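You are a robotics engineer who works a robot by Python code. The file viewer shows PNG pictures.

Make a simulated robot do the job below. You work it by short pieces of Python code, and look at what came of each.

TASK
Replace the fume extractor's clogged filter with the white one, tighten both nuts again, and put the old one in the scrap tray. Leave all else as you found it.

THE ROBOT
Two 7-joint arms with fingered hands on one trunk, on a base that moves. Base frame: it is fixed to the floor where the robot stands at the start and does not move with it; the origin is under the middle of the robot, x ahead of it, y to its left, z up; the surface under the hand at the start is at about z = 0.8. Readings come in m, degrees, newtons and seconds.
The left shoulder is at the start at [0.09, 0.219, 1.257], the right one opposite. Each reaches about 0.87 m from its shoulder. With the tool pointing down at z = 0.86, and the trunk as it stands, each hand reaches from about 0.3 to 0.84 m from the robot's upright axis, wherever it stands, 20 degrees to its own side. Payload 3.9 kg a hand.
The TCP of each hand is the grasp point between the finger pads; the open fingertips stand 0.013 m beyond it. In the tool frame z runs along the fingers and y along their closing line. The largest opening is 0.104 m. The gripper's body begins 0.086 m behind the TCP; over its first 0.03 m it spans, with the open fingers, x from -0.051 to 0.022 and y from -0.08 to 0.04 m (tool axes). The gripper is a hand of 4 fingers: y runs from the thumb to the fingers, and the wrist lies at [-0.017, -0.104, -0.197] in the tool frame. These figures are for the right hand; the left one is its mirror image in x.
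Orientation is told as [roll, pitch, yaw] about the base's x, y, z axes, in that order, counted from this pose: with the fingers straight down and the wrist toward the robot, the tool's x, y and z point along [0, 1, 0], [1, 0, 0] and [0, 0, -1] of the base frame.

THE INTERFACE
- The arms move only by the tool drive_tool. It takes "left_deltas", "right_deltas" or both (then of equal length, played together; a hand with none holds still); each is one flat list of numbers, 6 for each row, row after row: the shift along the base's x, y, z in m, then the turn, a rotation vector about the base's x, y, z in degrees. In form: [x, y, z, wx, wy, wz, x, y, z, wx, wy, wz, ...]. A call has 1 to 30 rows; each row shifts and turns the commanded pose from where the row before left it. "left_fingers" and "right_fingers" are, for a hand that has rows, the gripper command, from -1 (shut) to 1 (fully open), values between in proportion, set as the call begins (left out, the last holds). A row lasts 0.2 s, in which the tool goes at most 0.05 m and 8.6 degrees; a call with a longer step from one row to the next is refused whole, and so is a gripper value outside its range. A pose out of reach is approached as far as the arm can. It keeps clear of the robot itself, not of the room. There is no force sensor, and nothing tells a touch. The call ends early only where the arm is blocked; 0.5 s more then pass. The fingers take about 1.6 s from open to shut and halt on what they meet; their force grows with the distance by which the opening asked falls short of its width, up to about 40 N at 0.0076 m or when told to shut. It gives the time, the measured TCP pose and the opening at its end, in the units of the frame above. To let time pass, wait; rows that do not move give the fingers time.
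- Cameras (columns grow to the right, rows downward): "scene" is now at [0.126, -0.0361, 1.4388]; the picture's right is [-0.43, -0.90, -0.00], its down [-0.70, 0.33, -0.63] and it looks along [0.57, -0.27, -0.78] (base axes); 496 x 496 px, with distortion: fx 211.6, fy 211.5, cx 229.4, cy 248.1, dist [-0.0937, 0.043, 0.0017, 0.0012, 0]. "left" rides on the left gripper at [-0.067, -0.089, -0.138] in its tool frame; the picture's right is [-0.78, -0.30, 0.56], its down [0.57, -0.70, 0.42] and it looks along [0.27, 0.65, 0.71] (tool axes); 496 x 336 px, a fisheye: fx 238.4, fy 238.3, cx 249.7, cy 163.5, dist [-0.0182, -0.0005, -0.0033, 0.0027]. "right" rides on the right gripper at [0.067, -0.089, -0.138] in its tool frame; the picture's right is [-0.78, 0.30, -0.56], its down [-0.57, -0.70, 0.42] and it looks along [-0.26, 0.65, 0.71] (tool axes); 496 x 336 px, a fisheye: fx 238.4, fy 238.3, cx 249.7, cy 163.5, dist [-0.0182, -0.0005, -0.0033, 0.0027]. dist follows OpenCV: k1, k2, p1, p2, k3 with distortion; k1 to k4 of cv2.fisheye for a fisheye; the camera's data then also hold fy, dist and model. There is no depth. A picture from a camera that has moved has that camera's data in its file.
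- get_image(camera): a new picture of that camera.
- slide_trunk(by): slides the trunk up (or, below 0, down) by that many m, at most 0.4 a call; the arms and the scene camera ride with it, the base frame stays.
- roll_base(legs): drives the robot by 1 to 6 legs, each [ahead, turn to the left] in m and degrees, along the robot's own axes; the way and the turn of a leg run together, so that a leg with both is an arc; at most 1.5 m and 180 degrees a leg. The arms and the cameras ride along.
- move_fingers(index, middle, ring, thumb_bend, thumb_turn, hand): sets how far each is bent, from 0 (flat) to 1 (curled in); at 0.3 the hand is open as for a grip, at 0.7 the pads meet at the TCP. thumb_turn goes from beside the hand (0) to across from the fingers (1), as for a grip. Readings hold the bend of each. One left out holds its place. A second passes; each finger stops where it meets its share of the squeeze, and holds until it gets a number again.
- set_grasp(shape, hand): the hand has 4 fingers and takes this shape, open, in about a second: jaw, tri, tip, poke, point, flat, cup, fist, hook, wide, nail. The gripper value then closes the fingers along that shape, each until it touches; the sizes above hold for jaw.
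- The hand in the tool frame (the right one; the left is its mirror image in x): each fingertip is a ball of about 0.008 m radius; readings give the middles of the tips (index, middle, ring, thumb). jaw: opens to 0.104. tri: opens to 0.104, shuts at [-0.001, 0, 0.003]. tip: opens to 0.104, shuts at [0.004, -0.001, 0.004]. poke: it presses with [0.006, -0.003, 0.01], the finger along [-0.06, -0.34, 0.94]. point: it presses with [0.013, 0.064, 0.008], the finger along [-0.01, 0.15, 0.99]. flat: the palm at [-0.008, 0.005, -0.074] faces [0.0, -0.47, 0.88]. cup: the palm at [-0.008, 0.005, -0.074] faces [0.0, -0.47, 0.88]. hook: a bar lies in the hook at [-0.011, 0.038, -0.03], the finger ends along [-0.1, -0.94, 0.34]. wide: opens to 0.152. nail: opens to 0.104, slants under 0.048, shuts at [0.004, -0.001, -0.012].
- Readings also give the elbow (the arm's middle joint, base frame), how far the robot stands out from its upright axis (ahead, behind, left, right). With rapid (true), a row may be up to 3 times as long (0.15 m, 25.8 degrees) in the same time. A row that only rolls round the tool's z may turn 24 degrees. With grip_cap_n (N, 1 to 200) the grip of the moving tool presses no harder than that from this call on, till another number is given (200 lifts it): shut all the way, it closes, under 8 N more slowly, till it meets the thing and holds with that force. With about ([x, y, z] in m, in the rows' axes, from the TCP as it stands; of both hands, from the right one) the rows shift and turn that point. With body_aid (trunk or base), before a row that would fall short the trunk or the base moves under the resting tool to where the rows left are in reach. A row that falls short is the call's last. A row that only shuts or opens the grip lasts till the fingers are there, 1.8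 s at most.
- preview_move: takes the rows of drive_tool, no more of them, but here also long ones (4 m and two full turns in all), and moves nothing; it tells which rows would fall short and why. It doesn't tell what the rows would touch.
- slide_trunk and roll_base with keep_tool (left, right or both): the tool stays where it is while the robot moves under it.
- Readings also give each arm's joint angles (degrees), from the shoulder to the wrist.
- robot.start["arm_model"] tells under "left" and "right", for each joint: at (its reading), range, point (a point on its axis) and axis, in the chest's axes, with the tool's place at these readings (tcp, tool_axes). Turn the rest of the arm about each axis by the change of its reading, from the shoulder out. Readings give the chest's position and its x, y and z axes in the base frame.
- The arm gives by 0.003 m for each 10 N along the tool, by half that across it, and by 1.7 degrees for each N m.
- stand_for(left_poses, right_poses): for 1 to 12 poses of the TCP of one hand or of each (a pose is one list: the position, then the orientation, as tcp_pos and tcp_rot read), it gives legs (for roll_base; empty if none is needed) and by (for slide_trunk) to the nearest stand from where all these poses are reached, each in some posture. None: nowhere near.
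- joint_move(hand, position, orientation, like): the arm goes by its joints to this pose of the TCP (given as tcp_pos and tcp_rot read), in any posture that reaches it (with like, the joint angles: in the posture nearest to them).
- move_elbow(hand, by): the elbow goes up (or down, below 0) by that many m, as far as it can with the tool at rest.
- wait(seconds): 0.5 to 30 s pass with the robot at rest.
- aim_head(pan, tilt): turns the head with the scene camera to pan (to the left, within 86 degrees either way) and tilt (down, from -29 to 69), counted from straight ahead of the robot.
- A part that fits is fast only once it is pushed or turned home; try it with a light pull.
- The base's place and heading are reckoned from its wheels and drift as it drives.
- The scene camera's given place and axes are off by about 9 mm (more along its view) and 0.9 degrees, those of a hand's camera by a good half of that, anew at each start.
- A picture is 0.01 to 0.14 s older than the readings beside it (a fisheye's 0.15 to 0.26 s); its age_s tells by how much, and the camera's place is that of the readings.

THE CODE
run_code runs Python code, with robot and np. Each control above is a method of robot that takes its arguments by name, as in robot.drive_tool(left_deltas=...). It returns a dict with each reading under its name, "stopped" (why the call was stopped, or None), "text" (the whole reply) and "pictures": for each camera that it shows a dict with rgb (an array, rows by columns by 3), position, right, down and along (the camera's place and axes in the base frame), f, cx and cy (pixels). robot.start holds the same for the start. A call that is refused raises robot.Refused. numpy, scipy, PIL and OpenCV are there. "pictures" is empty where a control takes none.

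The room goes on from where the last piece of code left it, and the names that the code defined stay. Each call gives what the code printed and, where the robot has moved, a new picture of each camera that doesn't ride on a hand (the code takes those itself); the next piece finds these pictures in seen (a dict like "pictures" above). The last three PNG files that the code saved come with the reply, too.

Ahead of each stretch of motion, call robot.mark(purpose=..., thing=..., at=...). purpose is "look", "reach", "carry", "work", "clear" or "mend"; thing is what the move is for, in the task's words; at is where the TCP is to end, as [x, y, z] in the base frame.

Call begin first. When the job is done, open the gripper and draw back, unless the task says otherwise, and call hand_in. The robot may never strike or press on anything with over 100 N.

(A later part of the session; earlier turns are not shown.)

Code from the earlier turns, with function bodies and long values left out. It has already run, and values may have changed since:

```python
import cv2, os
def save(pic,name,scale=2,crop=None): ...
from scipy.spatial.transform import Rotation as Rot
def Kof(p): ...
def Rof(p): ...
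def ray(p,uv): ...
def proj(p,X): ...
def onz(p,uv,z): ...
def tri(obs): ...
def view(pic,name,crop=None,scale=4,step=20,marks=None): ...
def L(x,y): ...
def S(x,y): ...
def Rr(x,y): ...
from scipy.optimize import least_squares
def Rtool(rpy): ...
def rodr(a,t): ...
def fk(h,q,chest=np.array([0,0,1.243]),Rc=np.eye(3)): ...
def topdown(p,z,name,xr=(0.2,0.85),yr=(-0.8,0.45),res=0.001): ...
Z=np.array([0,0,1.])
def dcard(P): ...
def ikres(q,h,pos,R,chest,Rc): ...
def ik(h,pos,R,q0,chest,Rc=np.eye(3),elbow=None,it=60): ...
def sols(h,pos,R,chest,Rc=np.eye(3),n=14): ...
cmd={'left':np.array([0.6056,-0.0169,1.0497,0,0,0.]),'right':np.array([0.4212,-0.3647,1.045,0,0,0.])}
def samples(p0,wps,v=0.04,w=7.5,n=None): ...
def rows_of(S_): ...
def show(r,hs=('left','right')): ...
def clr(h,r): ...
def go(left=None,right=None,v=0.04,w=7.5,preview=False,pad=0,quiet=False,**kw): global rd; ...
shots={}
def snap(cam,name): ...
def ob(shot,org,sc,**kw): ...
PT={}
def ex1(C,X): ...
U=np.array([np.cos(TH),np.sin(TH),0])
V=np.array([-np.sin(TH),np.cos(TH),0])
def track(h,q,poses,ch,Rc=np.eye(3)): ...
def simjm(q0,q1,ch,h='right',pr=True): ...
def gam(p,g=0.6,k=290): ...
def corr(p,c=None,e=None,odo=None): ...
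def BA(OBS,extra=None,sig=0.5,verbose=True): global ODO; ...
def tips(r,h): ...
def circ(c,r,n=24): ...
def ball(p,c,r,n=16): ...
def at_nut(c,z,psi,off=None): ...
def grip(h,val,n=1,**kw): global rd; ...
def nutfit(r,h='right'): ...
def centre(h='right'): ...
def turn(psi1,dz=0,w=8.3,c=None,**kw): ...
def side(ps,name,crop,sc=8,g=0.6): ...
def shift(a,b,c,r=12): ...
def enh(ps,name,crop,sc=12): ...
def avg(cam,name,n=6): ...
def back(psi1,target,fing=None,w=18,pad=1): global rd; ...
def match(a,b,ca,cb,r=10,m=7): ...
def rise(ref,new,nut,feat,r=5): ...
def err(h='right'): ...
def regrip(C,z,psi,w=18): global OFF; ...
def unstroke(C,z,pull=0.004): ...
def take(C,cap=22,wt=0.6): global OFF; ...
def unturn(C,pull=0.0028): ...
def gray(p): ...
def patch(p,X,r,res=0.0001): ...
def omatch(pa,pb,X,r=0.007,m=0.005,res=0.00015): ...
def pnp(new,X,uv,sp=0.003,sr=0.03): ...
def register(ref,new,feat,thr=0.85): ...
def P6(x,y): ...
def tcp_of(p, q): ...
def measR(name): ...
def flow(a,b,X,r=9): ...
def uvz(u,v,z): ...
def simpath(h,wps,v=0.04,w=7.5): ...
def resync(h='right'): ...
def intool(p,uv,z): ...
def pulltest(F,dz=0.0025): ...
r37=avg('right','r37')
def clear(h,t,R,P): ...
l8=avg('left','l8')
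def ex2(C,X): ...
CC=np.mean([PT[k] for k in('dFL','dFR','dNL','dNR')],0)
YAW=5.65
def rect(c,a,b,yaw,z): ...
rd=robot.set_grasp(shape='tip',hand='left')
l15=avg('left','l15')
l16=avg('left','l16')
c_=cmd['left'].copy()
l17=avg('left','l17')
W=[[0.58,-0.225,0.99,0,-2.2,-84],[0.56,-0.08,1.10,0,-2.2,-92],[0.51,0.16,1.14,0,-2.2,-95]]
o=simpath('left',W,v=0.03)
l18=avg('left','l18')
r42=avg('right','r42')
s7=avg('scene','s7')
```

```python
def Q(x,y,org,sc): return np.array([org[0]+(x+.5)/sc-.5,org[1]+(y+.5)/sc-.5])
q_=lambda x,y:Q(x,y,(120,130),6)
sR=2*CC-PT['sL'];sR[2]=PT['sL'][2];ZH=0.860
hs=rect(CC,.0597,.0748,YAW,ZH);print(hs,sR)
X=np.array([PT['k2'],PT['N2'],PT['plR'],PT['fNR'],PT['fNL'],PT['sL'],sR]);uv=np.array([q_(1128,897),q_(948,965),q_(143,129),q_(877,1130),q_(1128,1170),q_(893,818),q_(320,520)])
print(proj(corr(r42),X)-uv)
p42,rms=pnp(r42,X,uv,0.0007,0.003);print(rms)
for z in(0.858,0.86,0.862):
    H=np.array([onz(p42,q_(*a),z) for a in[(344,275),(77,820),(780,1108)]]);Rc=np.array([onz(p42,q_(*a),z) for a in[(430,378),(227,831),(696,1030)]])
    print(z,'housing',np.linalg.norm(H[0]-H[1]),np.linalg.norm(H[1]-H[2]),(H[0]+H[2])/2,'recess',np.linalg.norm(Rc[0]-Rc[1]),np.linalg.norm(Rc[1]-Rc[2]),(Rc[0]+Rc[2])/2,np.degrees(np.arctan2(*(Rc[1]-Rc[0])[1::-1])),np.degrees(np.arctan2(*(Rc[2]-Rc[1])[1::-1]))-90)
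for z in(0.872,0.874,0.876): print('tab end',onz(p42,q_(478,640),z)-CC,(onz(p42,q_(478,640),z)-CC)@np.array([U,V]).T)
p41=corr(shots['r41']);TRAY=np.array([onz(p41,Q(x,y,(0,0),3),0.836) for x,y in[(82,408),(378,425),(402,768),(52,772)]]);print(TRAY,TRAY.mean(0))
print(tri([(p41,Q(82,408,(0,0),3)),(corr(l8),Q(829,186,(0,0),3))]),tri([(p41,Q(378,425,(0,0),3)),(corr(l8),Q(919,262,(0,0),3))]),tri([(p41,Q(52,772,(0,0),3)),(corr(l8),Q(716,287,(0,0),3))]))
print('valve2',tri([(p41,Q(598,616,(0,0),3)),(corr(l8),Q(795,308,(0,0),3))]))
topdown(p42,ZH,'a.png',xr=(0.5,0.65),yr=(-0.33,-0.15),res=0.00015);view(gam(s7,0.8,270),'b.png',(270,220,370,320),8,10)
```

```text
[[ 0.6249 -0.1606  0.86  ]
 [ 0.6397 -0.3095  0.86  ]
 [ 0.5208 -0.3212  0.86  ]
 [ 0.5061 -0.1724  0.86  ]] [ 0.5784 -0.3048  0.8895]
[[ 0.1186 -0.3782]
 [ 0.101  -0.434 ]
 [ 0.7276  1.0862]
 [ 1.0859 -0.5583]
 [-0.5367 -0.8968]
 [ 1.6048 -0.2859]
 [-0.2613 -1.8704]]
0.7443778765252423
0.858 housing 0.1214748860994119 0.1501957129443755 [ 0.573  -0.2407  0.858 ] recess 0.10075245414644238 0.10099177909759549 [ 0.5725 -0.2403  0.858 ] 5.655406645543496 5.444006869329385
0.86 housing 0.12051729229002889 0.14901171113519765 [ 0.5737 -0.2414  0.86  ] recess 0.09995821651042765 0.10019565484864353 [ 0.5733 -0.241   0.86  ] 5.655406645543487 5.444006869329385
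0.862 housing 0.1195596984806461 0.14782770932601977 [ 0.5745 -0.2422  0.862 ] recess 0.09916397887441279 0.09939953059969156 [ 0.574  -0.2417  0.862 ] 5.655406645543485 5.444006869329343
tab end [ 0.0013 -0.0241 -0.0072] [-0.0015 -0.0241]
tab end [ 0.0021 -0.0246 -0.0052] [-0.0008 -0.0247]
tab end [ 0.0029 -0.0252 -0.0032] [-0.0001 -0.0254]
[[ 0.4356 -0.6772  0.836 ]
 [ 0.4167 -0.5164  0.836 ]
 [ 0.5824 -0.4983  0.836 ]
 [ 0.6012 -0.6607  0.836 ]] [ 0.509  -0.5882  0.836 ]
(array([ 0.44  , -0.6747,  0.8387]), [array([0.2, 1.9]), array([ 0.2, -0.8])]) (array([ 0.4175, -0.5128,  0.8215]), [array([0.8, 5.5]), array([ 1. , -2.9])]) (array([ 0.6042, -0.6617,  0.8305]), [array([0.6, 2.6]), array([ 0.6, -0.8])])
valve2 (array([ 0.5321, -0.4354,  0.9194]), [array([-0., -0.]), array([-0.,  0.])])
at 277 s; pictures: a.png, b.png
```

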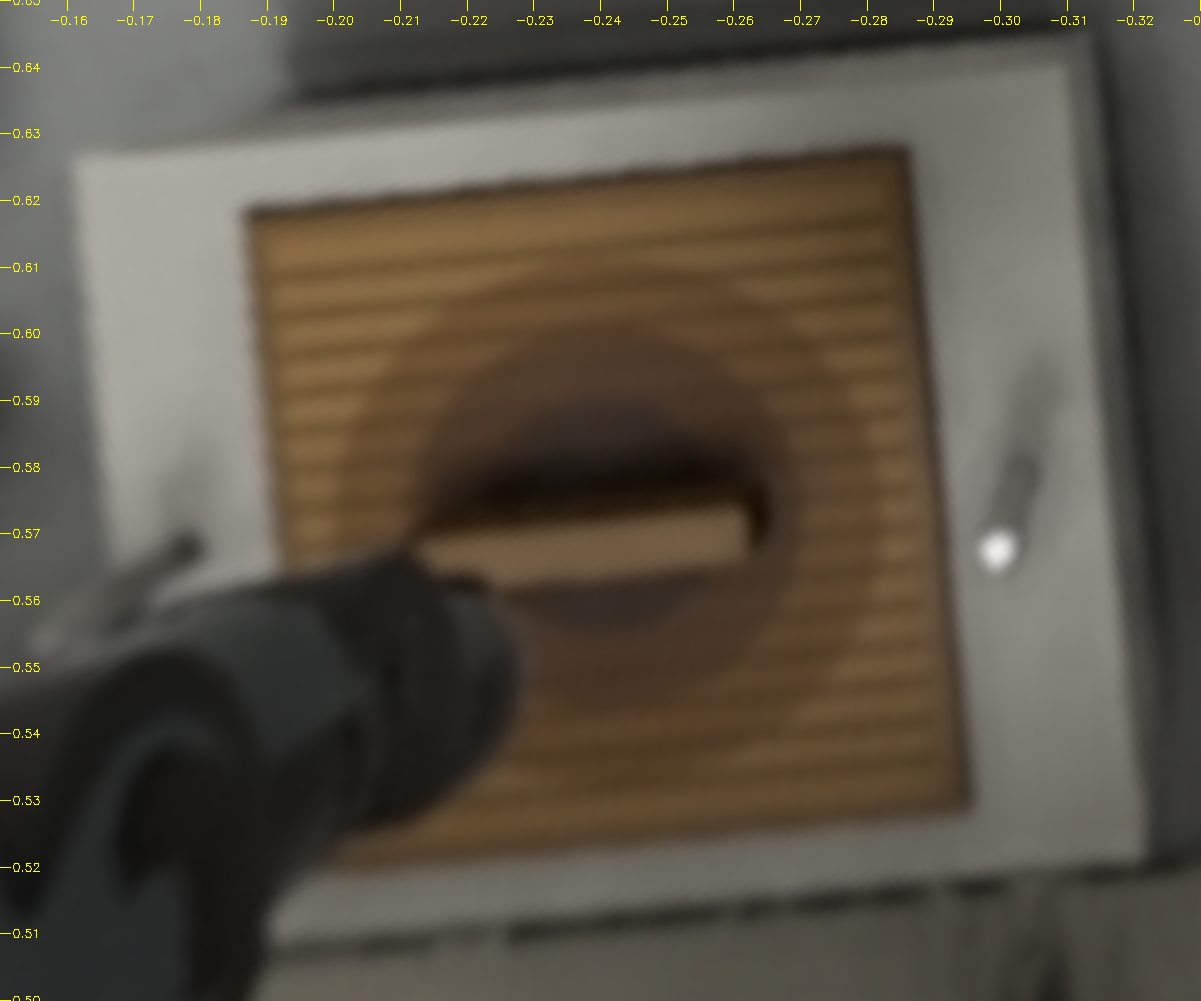

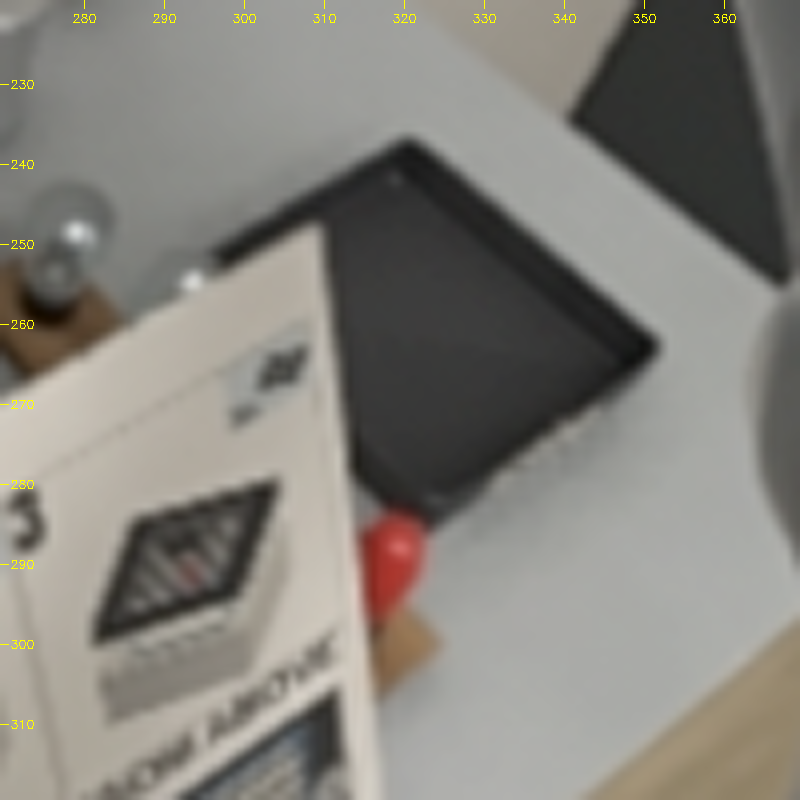

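```python
RC=np.array([0.5731,-0.2410,0.860])
rotF=[0,-2,YAW+180];mF=np.array([-0.001,-0.0005,0.0035])
tc=np.r_[RC[:2],0.8695]-Rtool(rotF)@mF;print(tc)
robot.mark(purpose='reach',thing='the clogged filter, by its tab',at=list(tc))
resync()
go(right=[[tc[0],tc[1],0.915]+rotF,[tc[0],tc[1],0.895]+rotF],v=0.025,right_fingers=-0.5,pad=2);print(err())
r43=avg('right','r43');p=corr(r43)
view(gam(r43),'a.png',(130,100,340,336),5.5,10,proj(p,np.r_[rect(RC,.004,.025,YAW,.875),rect(RC,.05,.05,YAW,.86),[sR,PT['sL']]]))
```

```text
[ 0.5728 -0.242   0.873 ]
t 278.6 stopped None chest [0.0997, 0.0008, 1.2957]
  right [0.5737, -0.242, 0.895] [-0.2, -2.2, -174.3] w 0.0234 elb [0.436, -0.3655, 1.2682] q [72.5, 49.6, -102.9, 64.1, -64.5, 92.4, 16.0] clr 0.106
[0.8773 0.0323 0.    ]
at 279 s; pictures: scene, a.png
```

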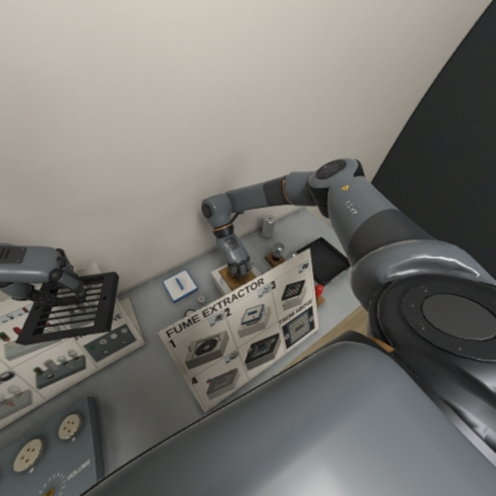

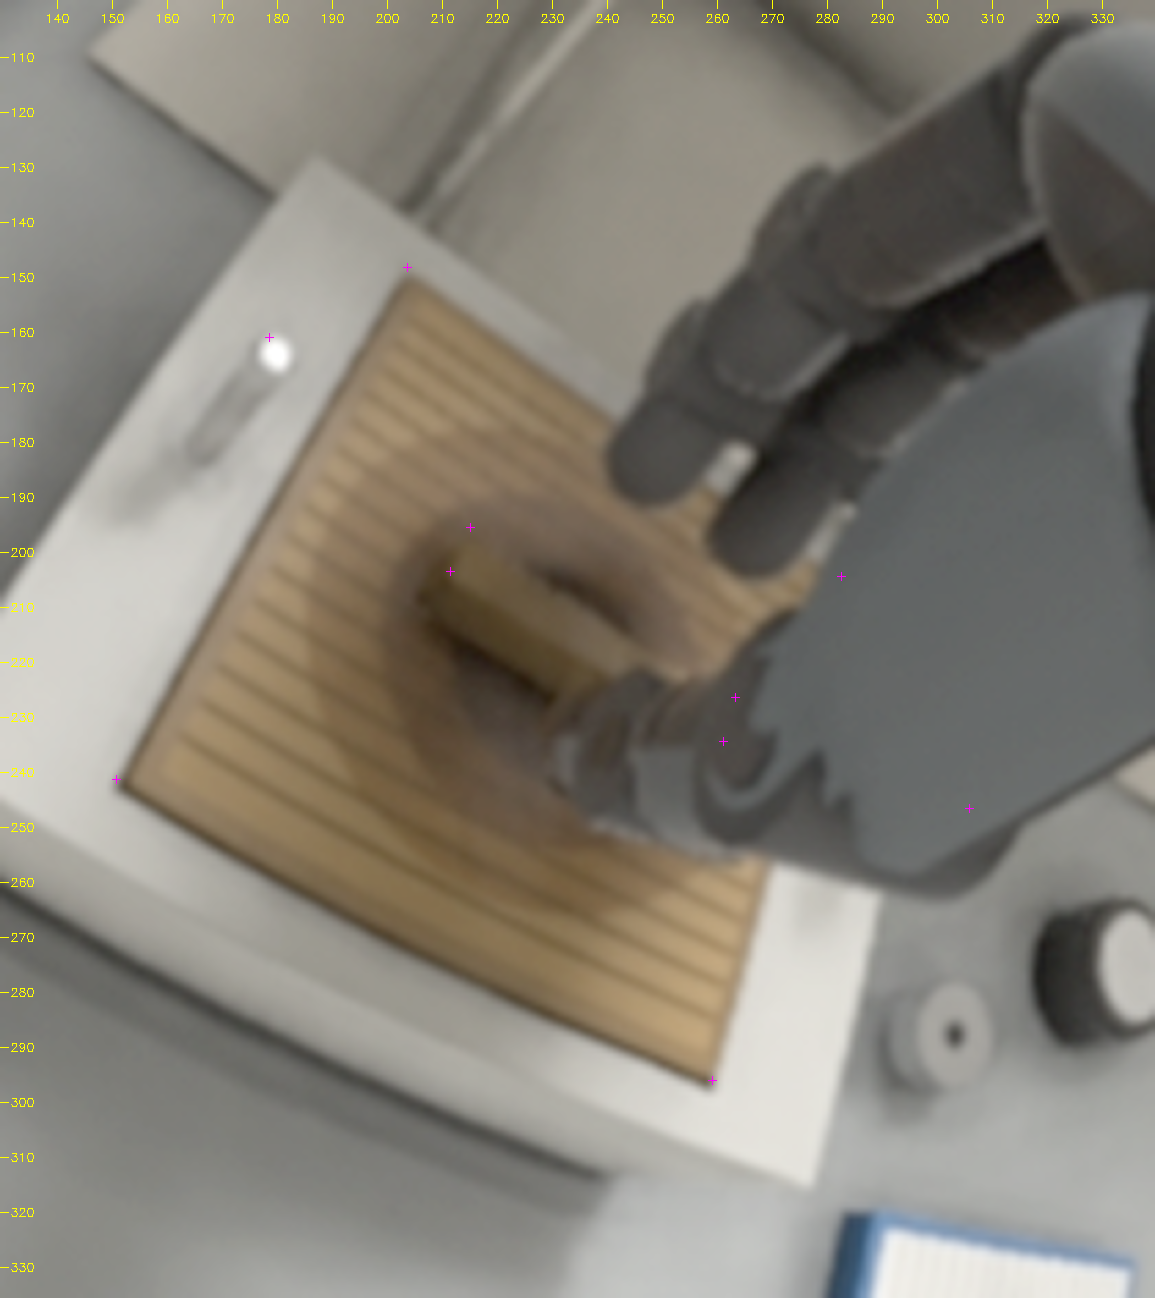

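```python
go(right=[list(tc)+rotF],v=0.01,pad=1);r44=avg('right','r44',3)
grip('right',-1,n=2,grip_cap_n=10);show(rd,['right']);print(rd['right_fingertips'])
r45=avg('right','r45');OLD=np.r_[rd['right_tcp_pos'],rd['right_tcp_rot']]
robot.mark(purpose='carry',thing='the clogged filter, to the scrap tray',at=[0.509,-0.588,0.83])
c_=cmd['right'].copy();c_[2]+=0.022
go(right=[c_],v=0.006,pad=2);print(err(),rd['right_fingertips'])
r46=avg('right','r46');side([r45,r46],'a.png',(140,100,330,336),4.2)
```

```text
t 280.0 stopped None chest [0.0994, -0.0, 1.2951]
  right [0.5754, -0.2431, 0.8745] [0.0, -2.0, -174.2] w 0.0236 elb [0.4362, -0.3662, 1.2529] q [70.6, 47.3, -103.2, 61.0, -64.9, 91.0, 14.9] clr 0.094
t 281.3 stopped None chest [0.0994, -0.0001, 1.295]
  right [0.5737, -0.2411, 0.8751] [0.0, -2.1, -174.3] w 0.0033 elb [0.4362, -0.3662, 1.2529] q [70.6, 47.4, -103.3, 61.2, -64.9, 90.9, 14.9] clr 0.094
[[0.0067, 0.0089, 0.004], [-0.0105, 0.0095, 0.0035], [-0.0302, -0.0067, -0.0564], [0.0002, -0.0107, 0.0024]]
t 283.1 stopped None chest [0.0998, 0.0003, 1.2982]
  right [0.5742, -0.2427, 0.8946] [-0.2, -2.2, -174.3] w 0.0033 elb [0.4329, -0.3651, 1.2685] q [73.0, 49.3, -104.3, 64.0, -63.5, 91.6, 15.7] clr 0.109
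[ 1.3773 -0.6677 -0.4153] [[0.0065, 0.0079, 0.0038], [-0.0115, 0.0085, 0.0042], [-0.0291, -0.0032, -0.0643], [0.0002, -0.0107, 0.0024]]
at 283 s; pictures: scene, a.png
```

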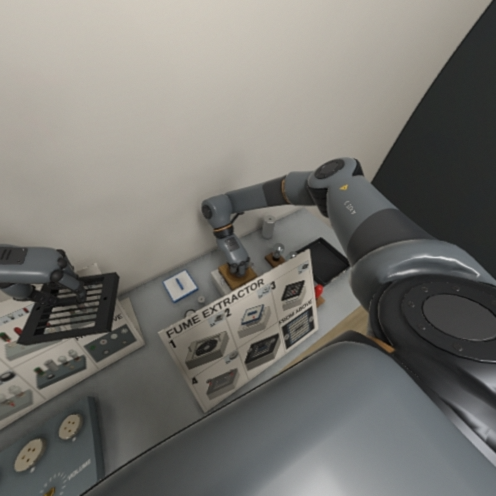

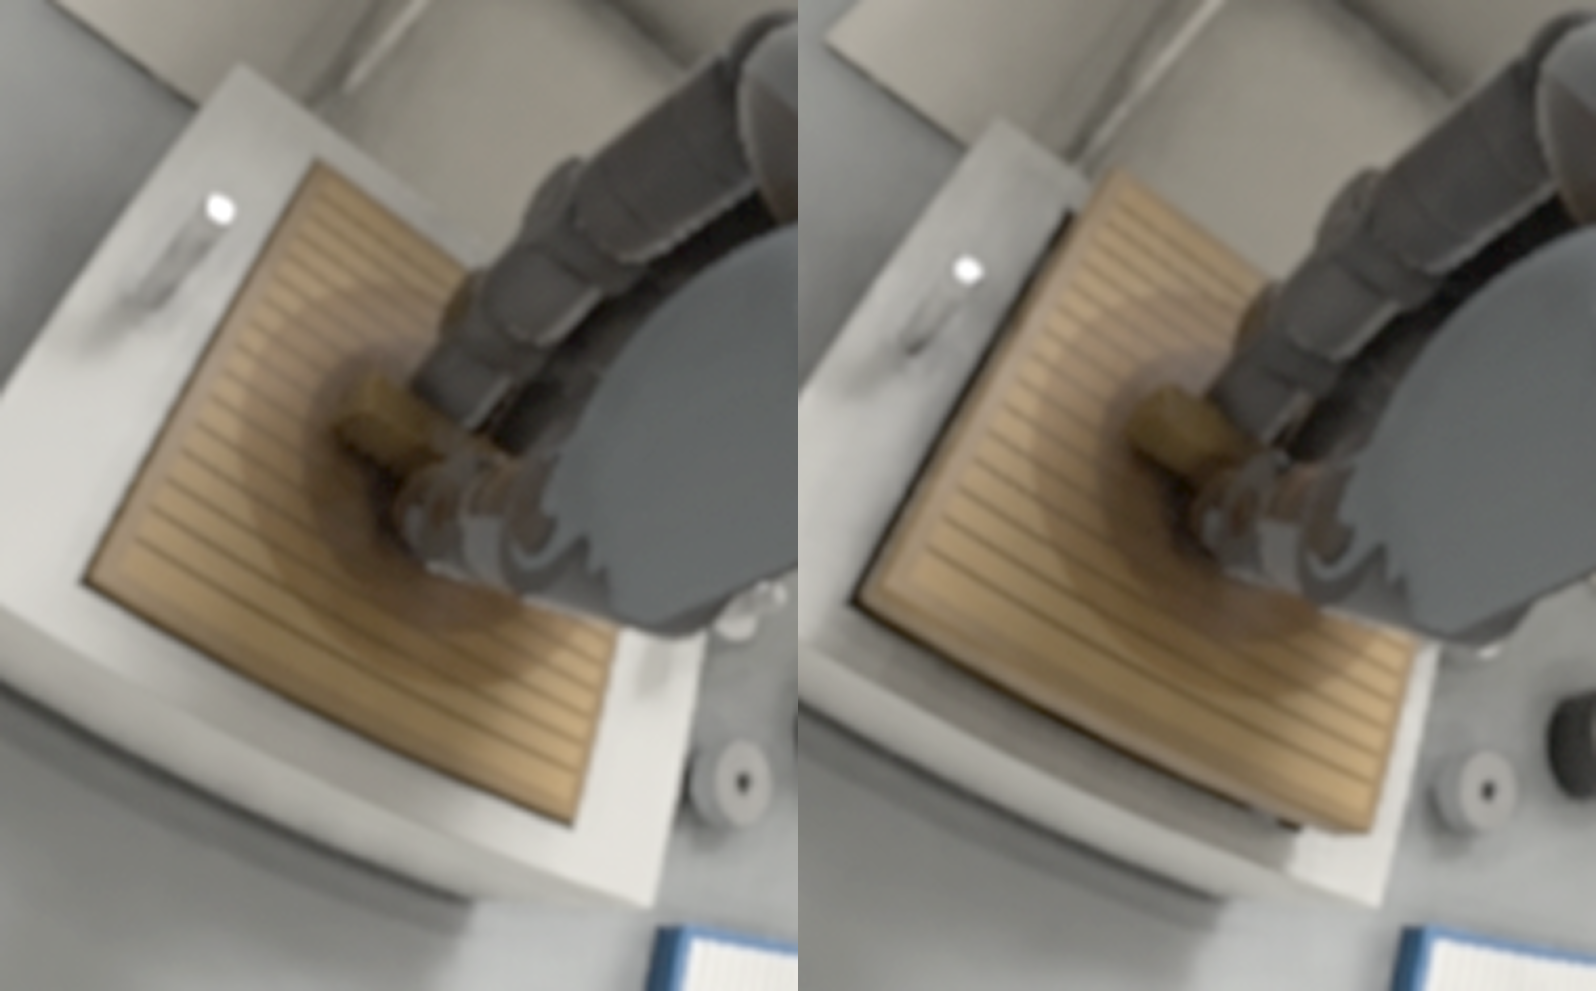

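```python
resync();rT=[0,-1,186.6]
W=[[0.573,-0.245,0.945]+rotF,[0.56,-0.33,0.985]+rotF,[0.525,-0.50,0.985]+rT,[0.509,-0.583,0.93]+rT,[0.509,-0.588,0.85]+rT]
simpath('right',W);go(right=W,v=0.032,pad=2);print(err())
r47=avg('right','r47');view(gam(r47),'a.png',scale=3);l19=avg('left','l19',3);s8=avg('scene','s8');view(gam(s8,0.8,270),'b.png',(190,220,370,320),7,10)
```

```text
16 of 16 min clr 0.067 end q [  57.   65. -110.   35.  -66.   86.  -30.] elb [ 0.361  -0.444   1.2448]
t 287.2 stopped None chest [0.0995, -0.0003, 1.294]
  right [0.5094, -0.587, 0.8508] [0.0, -1.3, -173.4] w 0.0032 elb [0.361, -0.4458, 1.243] q [56.6, 65.8, -107.5, 36.4, -67.8, 87.1, -29.9] clr 0.114
[0.4 1.  0.8]
at 287 s; pictures: scene, a.png, b.png
```

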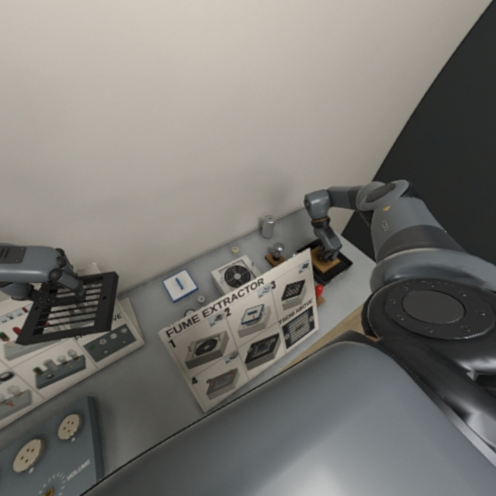

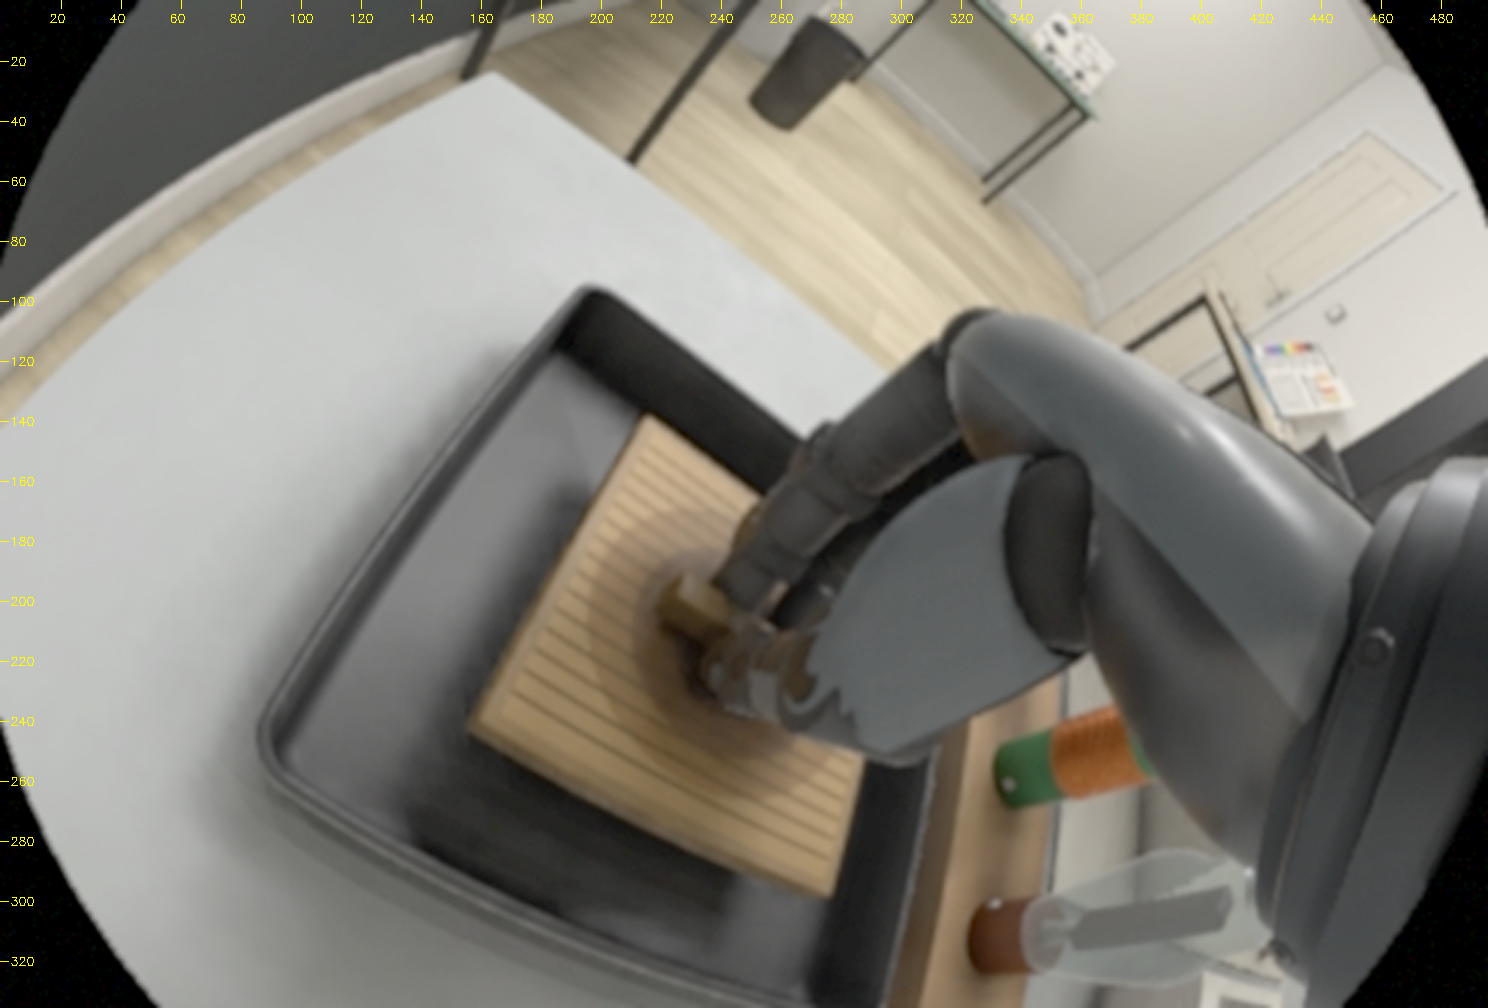

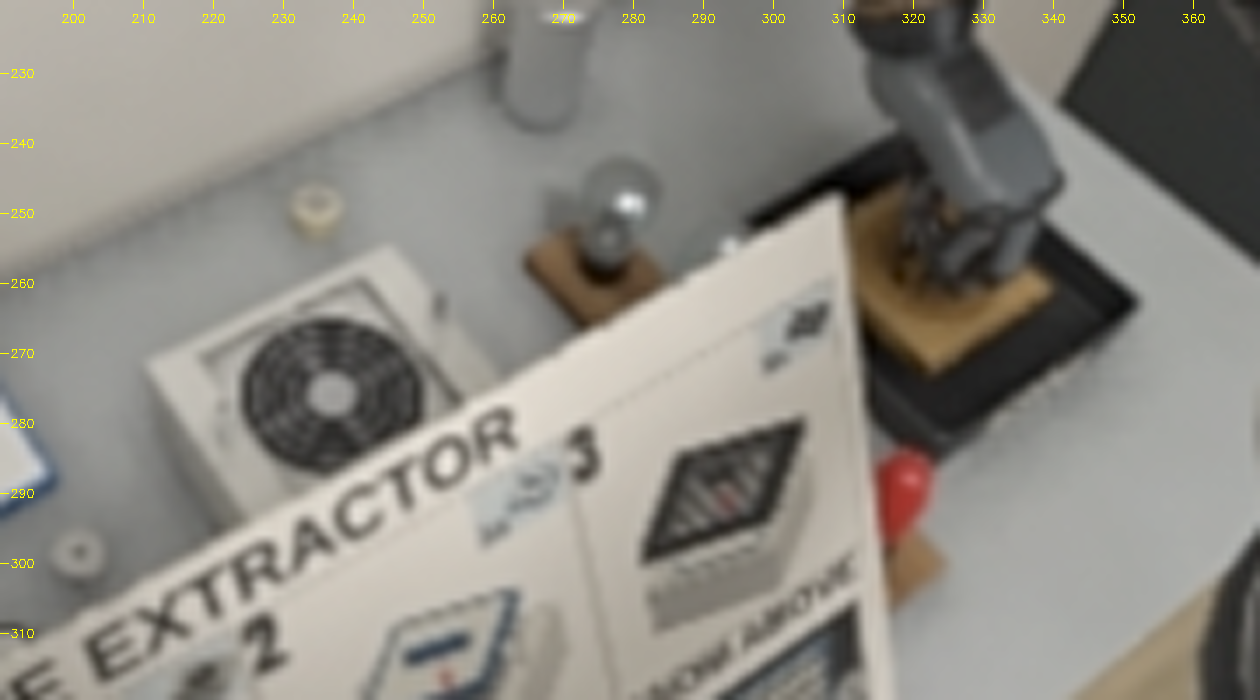

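```python
c_=cmd['right'].copy();c_[2]-=0.0195
go(right=[c_],v=0.007,pad=1);r48=avg('right','r48',3)
robot.mark(purpose='clear',thing='the clogged filter',at=[0.509,-0.585,0.95])
grip('right',-0.5);show(rd,['right']);r49=avg('right','r49',3);side([r48,r49],'a.png',(130,100,320,336),4.2)
FC=np.mean([PT[k] for k in('fFL','fFR','fNL','fNR')],0)
e1=(PT['fFL']+PT['fFR']-PT['fNL']-PT['fNR'])/2;e2=(PT['fFL']-PT['fFR']+PT['fNL']-PT['fNR'])/2
FY=(np.degrees(np.arctan2(e1[1],e1[0]))+np.degrees(np.arctan2(e2[1],e2[0]))-90)/2;print(FC,FY,np.linalg.norm(e1),np.linalg.norm(e2),(PT['tF']+PT['tN'])/2)
for roll in(0,-5,5):
  for pit in(-3,):
    rot=[roll,pit,FY+90];o=track('right',np.array([64,75,-100,96,-42,38,87.]),[[FC[0],FC[1],z]+rot for z in(0.95,0.9,0.85,0.826)],np.array(rd['chest position']))
    t,R,P,A=fk('right',o[-1][1],np.array(rd['chest position']));print(rot,len(o),np.round(o[-1][1]),'wrist u %.3f'%(P[5]@U),'axis6',A[5],'clr %.3f'%o[-1][2],P[3])
t,R,P,A=fk('right',[70.7,26.4,-103.0,48.3,-62.5,88.7,22.0],np.array([0.0996,0.0002,1.2969]));print('blocked',P[5]@U,A[5],A[5]@U,(P[4]-P[5]),A[4])
```

```text
t 288.5 stopped None chest [0.0994, -0.0003, 1.294]
  right [0.5075, -0.5866, 0.8296] [0.0, -1.3, -173.4] w 0.0032 elb [0.3625, -0.4365, 1.2232] q [54.1, 62.3, -107.1, 31.5, -66.8, 86.2, -31.4] clr 0.102
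t 290.0 stopped None chest [0.0994, -0.0003, 1.294]
  right [0.5078, -0.5867, 0.8293] [0.0, -1.3, -173.4] w 0.024 elb [0.3625, -0.4363, 1.2228] q [54.1, 62.2, -107.1, 31.2, -66.8, 86.2, -31.4] clr 0.102
[ 0.6521 -0.0442  0.8125] 8.732636223314465 0.09192168532731791 0.09141498341730794 [ 0.6519 -0.0446  0.8257]
[0, -3, np.float64(98.73263622331447)] 4 [ 61.  35. -97.  53. -35.  48.  77.] wrist u 0.663 axis6 [0.1078 0.7719 0.6265] clr 0.042 [ 0.4355 -0.3174  1.1888]
[-5, -3, np.float64(98.73263622331447)] 4 [ 60.  38. -95.  59. -37.  42.  75.] wrist u 0.646 axis6 [0.0846 0.7621 0.6419] clr 0.034 [ 0.4292 -0.3341  1.1905]
[5, -3, np.float64(98.73263622331447)] 4 [ 62.  31. -98.  46. -32.  55.  78.] wrist u 0.680 axis6 [0.1372 0.7809 0.6094] clr 0.049 [ 0.4406 -0.2975  1.1847]
blocked 0.6706202636676736 [-0.4097  0.8831  0.2287] -0.3038673221039402 [-0.1311 -0.1614  0.1194] [ 0.6741  0.462  -0.5763]
at 290 s; pictures: scene, a.png
```

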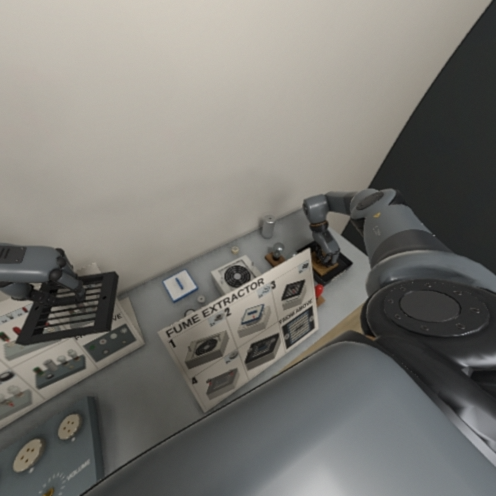

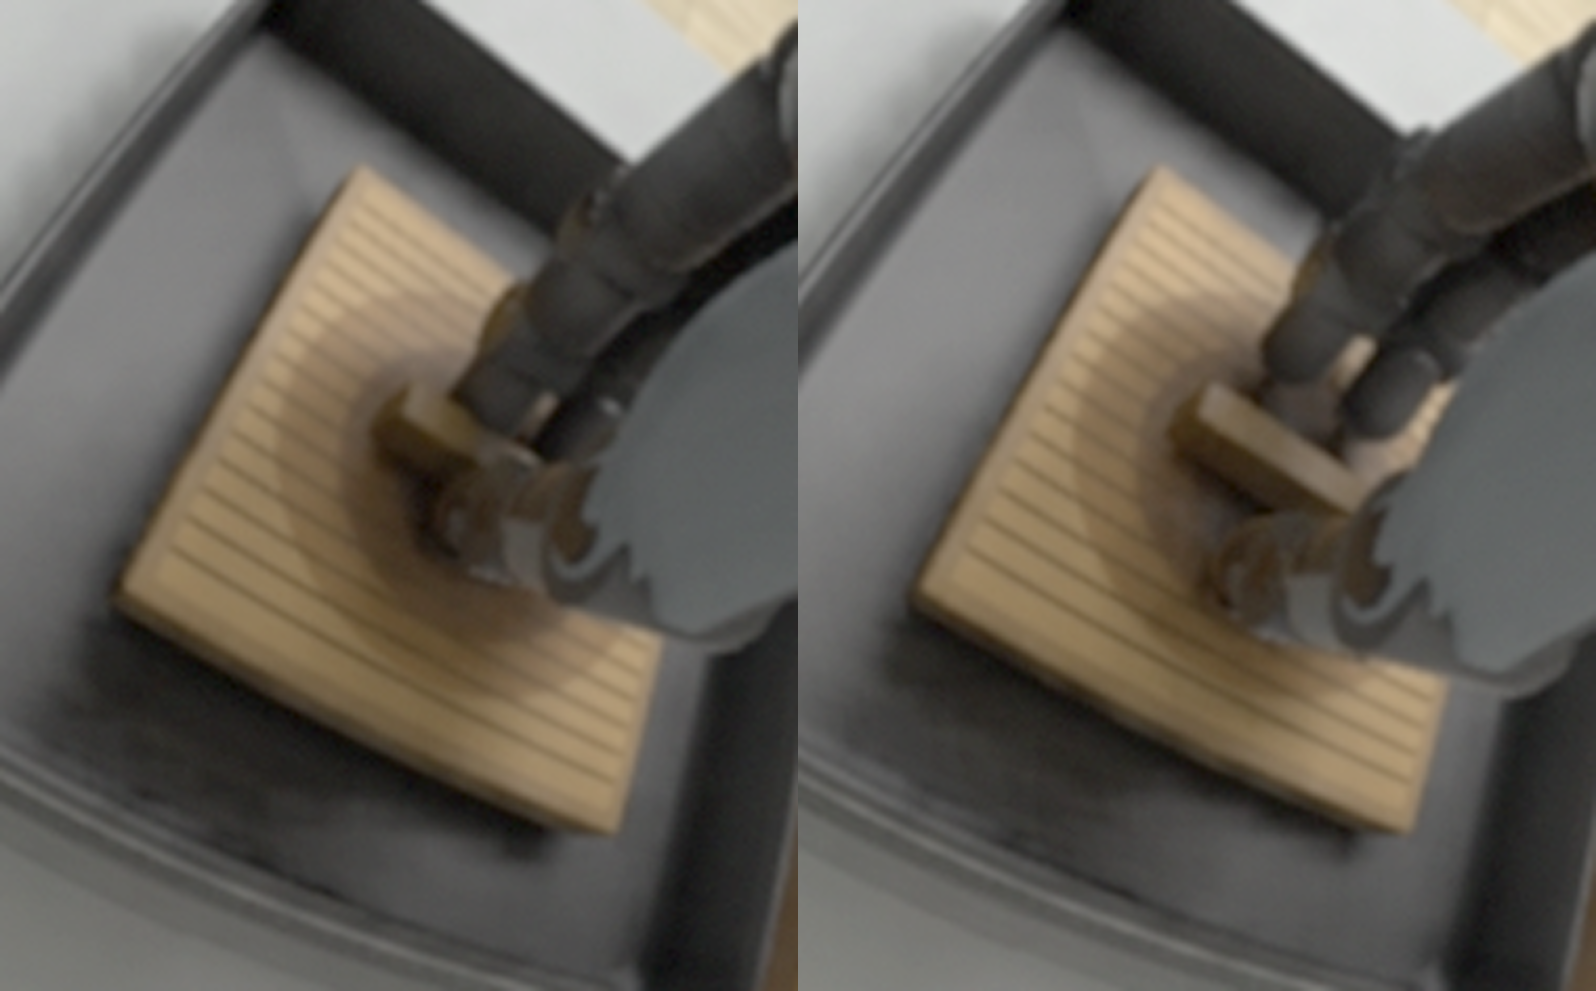

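```python
resync();rotN=[-3,-3,FY+90]
tcN=np.r_[FC[:2],0.8215]-U*0.001-Rtool(rotN)@mF;print(tcN)
robot.mark(purpose='reach',thing='the white filter, by its tab',at=list(tcN))
c_=cmd['right'].copy();c_[2]=0.88
W=[c_,[0.53,-0.54,0.965,0,-1,175],[0.585,-0.36,0.985,-1,-2,132],[0.635,-0.14,0.95,-3,-3,103],[tcN[0],tcN[1],0.885]+rotN]
o=simpath('right',W);print('max wrist u',max(fk('right',x[1],np.array(rd['chest position']))[2][5]@U for x in o))
go(right=W,v=0.04,pad=2);print(err(),rd['stands out'])
r50=avg('right','r50');p=corr(r50)
view(gam(r50,0.8,270),'a.png',(120,100,340,336),5.5,10,proj(p,np.r_[rect(FC,.025,.004,FY,.8265),rect(FC,.0457,.0457,FY,.8125)]))
```

```text
[ 0.6499 -0.0442  0.825 ]
22 of 22 min clr 0.074 end q [ 67.  44. -98.  68. -36.  43.  83.] elb [ 0.4367 -0.3514  1.2334]
max wrist u 0.6506191380995529
t 294.8 stopped None chest [0.0994, -0.0003, 1.2944]
  right [0.6508, -0.0463, 0.8855] [-3.1, -3.0, 98.8] w 0.0248 elb [0.4364, -0.3495, 1.2352] q [68.1, 44.3, -99.3, 68.4, -34.4, 42.7, 81.4] clr 0.076
[ 0.9271 -2.0957  0.5   ] [0.619, 0.235, 0.567, 0.43]
at 295 s; pictures: scene, a.png
```

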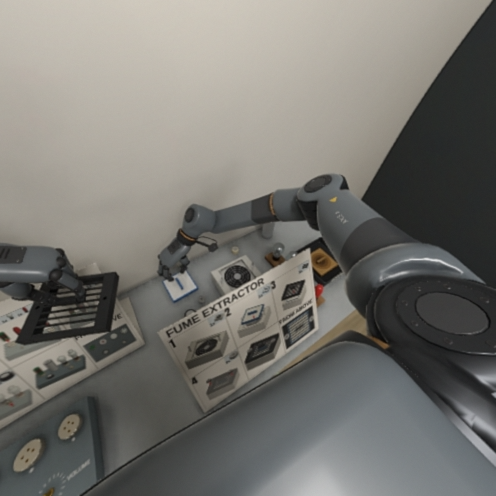

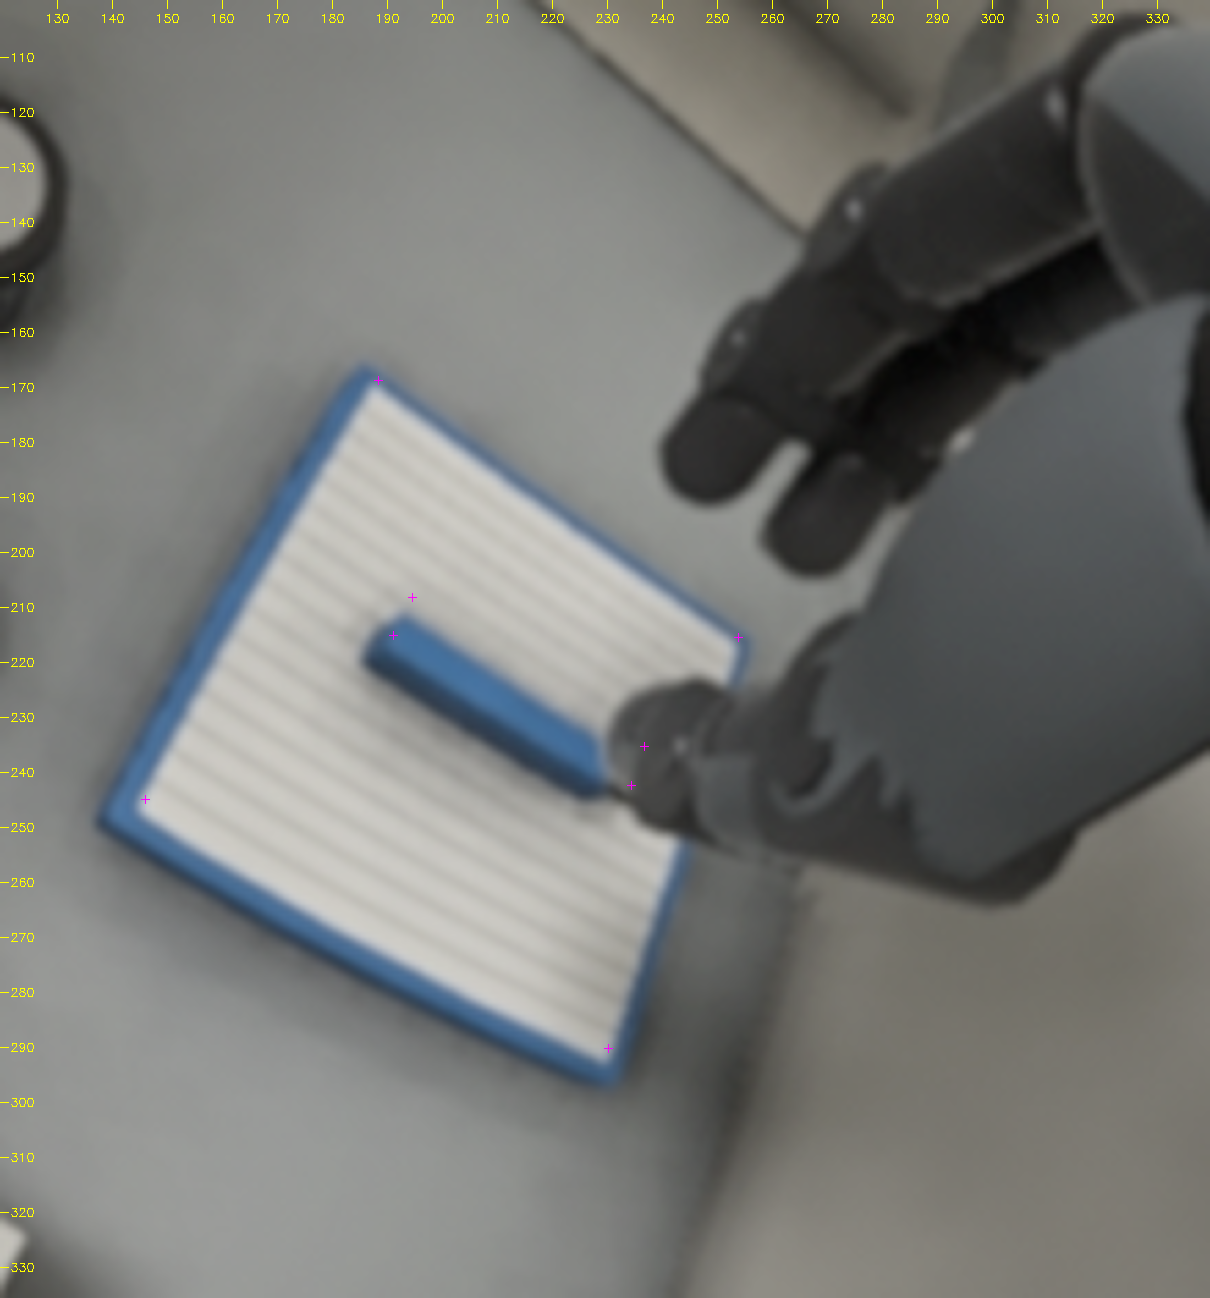

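```python
def camtool(p):
    q=corr(p);t=np.array(p['rd'][p['cam']+'_tcp_pos']);R=Rtool(p['rd'][p['cam']+'_tcp_rot'])
    q=dict(q);q['position']=R.T@(q['position']-t);q['right'],q['down'],q['along']=(R.T@Rof(q)).T;return q
def samp(im,uv): 
    uv=np.asarray(uv,np.float32);return cv2.remap(im,uv[...,0].reshape(1,-1),uv[...,1].reshape(1,-1),cv2.INTER_CUBIC).reshape(uv.shape[:-1])
def fitwhite(q,c,R,half=0.0457,free='all',name=None,rng_=6):
    rgb=q['rgb'].astype(np.float32);lum=rgb[...,0].copy();blue=((rgb[...,2]-rgb[...,0])/(rgb.sum(2)+1)).astype(np.float32)
    s=np.linspace(-0.9,0.9,25)*half;P0=[];Nn=[]
    for n_ in([1,0],[-1,0],[0,1],[0,-1]):
        for a in s: P0.append([n_[0]*half+a*abs(n_[1]),n_[1]*half+a*abs(n_[0]),0]);Nn.append(n_+[0])
    P0=np.array(P0);Nn=np.array(Nn,float);Tt=np.cross(Nn,Z)
    def pose(x): return c+x[:3],R@Rot.from_rotvec(x[3:6]).as_matrix()
    x=np.zeros(6)
    for it in range(4):
        cc,RR=pose(x);uv=proj(q,cc+P0@RR.T);tt=proj(q,cc+(P0+Tt*1e-3)@RR.T)-uv;nn=np.c_[tt[:,1],-tt[:,0]];nn/=np.linalg.norm(nn,axis=1)[:,None]
        nn*=np.sign(((proj(q,cc+(P0+Nn*1e-3)@RR.T)-uv)*nn).sum(1))[:,None]
        ds=np.arange(-rng_,rng_+.01,0.1) if it<2 else np.arange(-2.5,2.51,0.1);G=uv[:,None]+ds[None,:,None]*nn[:,None]
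        g=samp(lum,G-0.7*nn[:,None])-samp(lum,G+0.7*nn[:,None]);k=g.argmax(1);E=uv+ds[k][:,None]*nn
        ok=(g.max(1)>12)&(samp(blue,E+1.8*nn)>0.04)&(samp(blue,E-3*nn)<0.03)&(samp(lum,E-3*nn)>0.6*np.median(samp(lum,E-3*nn)))&(k>0)&(k<len(ds)-1)&(E[:,1]<332)
        def f(x):
            cc,RR=pose(x);return np.r_[((proj(q,cc+P0[ok]@RR.T)-E[ok])*nn[ok]).sum(1)/0.25,x/np.r_[[0.01]*2,0.01 if free=='all' else 1e-5,[0.1 if free=='all' else 1e-4]*2,0.1]]
        r=least_squares(f,x,loss='soft_l1',x_scale=1e-3);x=r.x
    cc,RR=pose(x)
    if name: view(q,name,(120,100,340,336),5,10,E[ok])
    print('  fit n',[int(ok[i*25:i*25+25].sum()) for i in range(4)],'rms %.2f'%(np.sqrt((r.fun[:-6]**2).mean())*0.25))
    return cc,RR
c1,R1=fitwhite(corr(r50),np.r_[FC[:2],0.8125],rodr(Z,np.radians(FY)));print(c1,Rot.from_matrix(R1).as_euler('xyz',degrees=True))
c2,R2=fitwhite(corr(r50),np.r_[FC[:2],0.8125],rodr(Z,np.radians(FY)),free='xy',name='a.png');print(c2,Rot.from_matrix(R2).as_euler('xyz',degrees=True))
print('tab top',tri([(corr(r50),Q(392,628,(120,100),5.5)),(corr(l8),Q(560,1048,(230,130),6.5)),(corr(r37),Q(796,903,(0,0),3))]))
```

```text
fit n [15, 25, 25, 25] rms 0.15
[ 0.6515 -0.0478  0.8156] [-0.1883  0.2482  8.7587]
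  fit n [15, 25, 25, 25] rms 0.58
[ 0.652  -0.0466  0.8125] [ 0.0017 -0.0009  8.9468]
tab top (array([ 0.6286, -0.0481,  0.8211]), [array([0.3, 0.3]), array([-0.3,  0.7]), array([-0.5, -1.9])])
at 295 s; pictures: a.png
```

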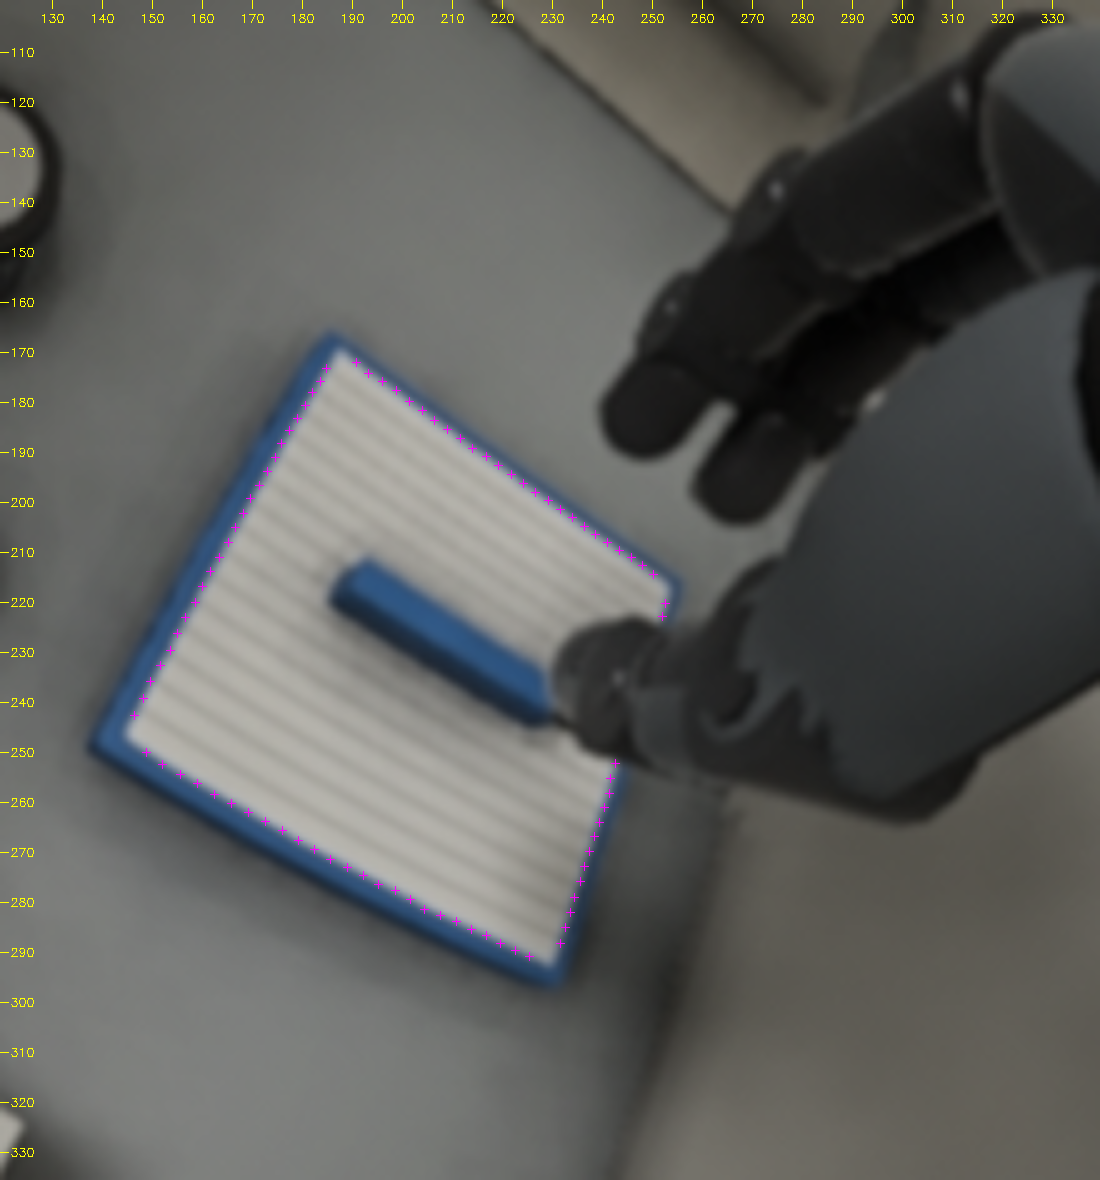

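```python
tcN[2]=0.8235
go(right=[[tcN[0],tcN[1],0.845]+rotN,list(tcN)+rotN],v=0.014,pad=2);print(err())
r51=avg('right','r51',3);HALF=0.0464
c3,R3=fitwhite(corr(r51),np.r_[FC[:2],0.811],rodr(Z,np.radians(FY)),HALF);print(c3,Rot.from_matrix(R3).as_euler('xyz',degrees=True))
assert not rd['stopped']
grip('right',-1,n=3,grip_cap_n=10);show(rd,['right']);print(rd['right_fingertips'])
r52=avg('right','r52',3)
robot.mark(purpose='carry',thing='the white filter, into the extractor',at=[0.574,-0.242,0.872])
c_=cmd['right'].copy();c_[2]+=0.03
go(right=[c_],v=0.01,pad=2);r53=avg('right','r53')
def inhand(p,c0,R0_,name=None):
    c,R=fitwhite(camtool(p),c0,R0_,HALF,name=name);return c,R
Rt=Rtool(r51['rd']['right_tcp_rot']);cT=Rt.T@(c3-r51['rd']['right_tcp_pos']);RT=Rt.T@R3;print('before',cT)
for p_ in(r52,r53):
    cH,RH=inhand(p_,cT,RT,'a.png');print(cH,Rot.from_matrix(RT.T@RH).as_rotvec(degrees=True))
```

```text
t 296.8 stopped None chest [0.099, -0.0001, 1.2956]
  right [0.6499, -0.045, 0.8255] [-3.1, -2.8, 98.7] w 0.0247 elb [0.4351, -0.3288, 1.1973] q [62.1, 37.4, -98.8, 58.1, -32.7, 42.7, 74.8] clr 0.042
[ 0.0271 -0.7957  2.    ]
  fit n [7, 25, 10, 25] rms 0.16
[ 0.6526 -0.0448  0.8125] [-0.3819  0.3432  8.6388]
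t 298.3 stopped None chest [0.0993, -0.0, 1.2956]
  right [0.6509, -0.0449, 0.8258] [-3.1, -3.0, 98.9] w 0.0068 elb [0.4362, -0.3285, 1.1948] q [62.0, 37.3, -98.8, 58.0, -32.7, 42.7, 74.7] clr 0.041
[[0.0085, 0.0129, 0.0045], [-0.0113, 0.0143, 0.0025], [-0.0294, -0.0067, -0.0551], [0.0, -0.0085, 0.0028]]
t 300.1 stopped None chest [0.0998, 0.0013, 1.2938]
  right [0.6507, -0.0448, 0.8546] [-3.3, -3.1, 98.8] w 0.0055 elb [0.435, -0.3414, 1.2158] q [64.8, 40.9, -98.9, 63.5, -33.8, 42.5, 78.1] clr 0.056
before [-0.002  -0.0008  0.0132]
  fit n [12, 25, 10, 25] rms 0.16
[-0.0015  0.0024  0.0149] [-0.1165  0.0991 -0.1547]
  fit n [11, 25, 10, 25] rms 0.15
[-0.0015  0.002   0.0129] [-1.0026 -0.3598  0.1098]
at 300 s; pictures: scene, a.png
```

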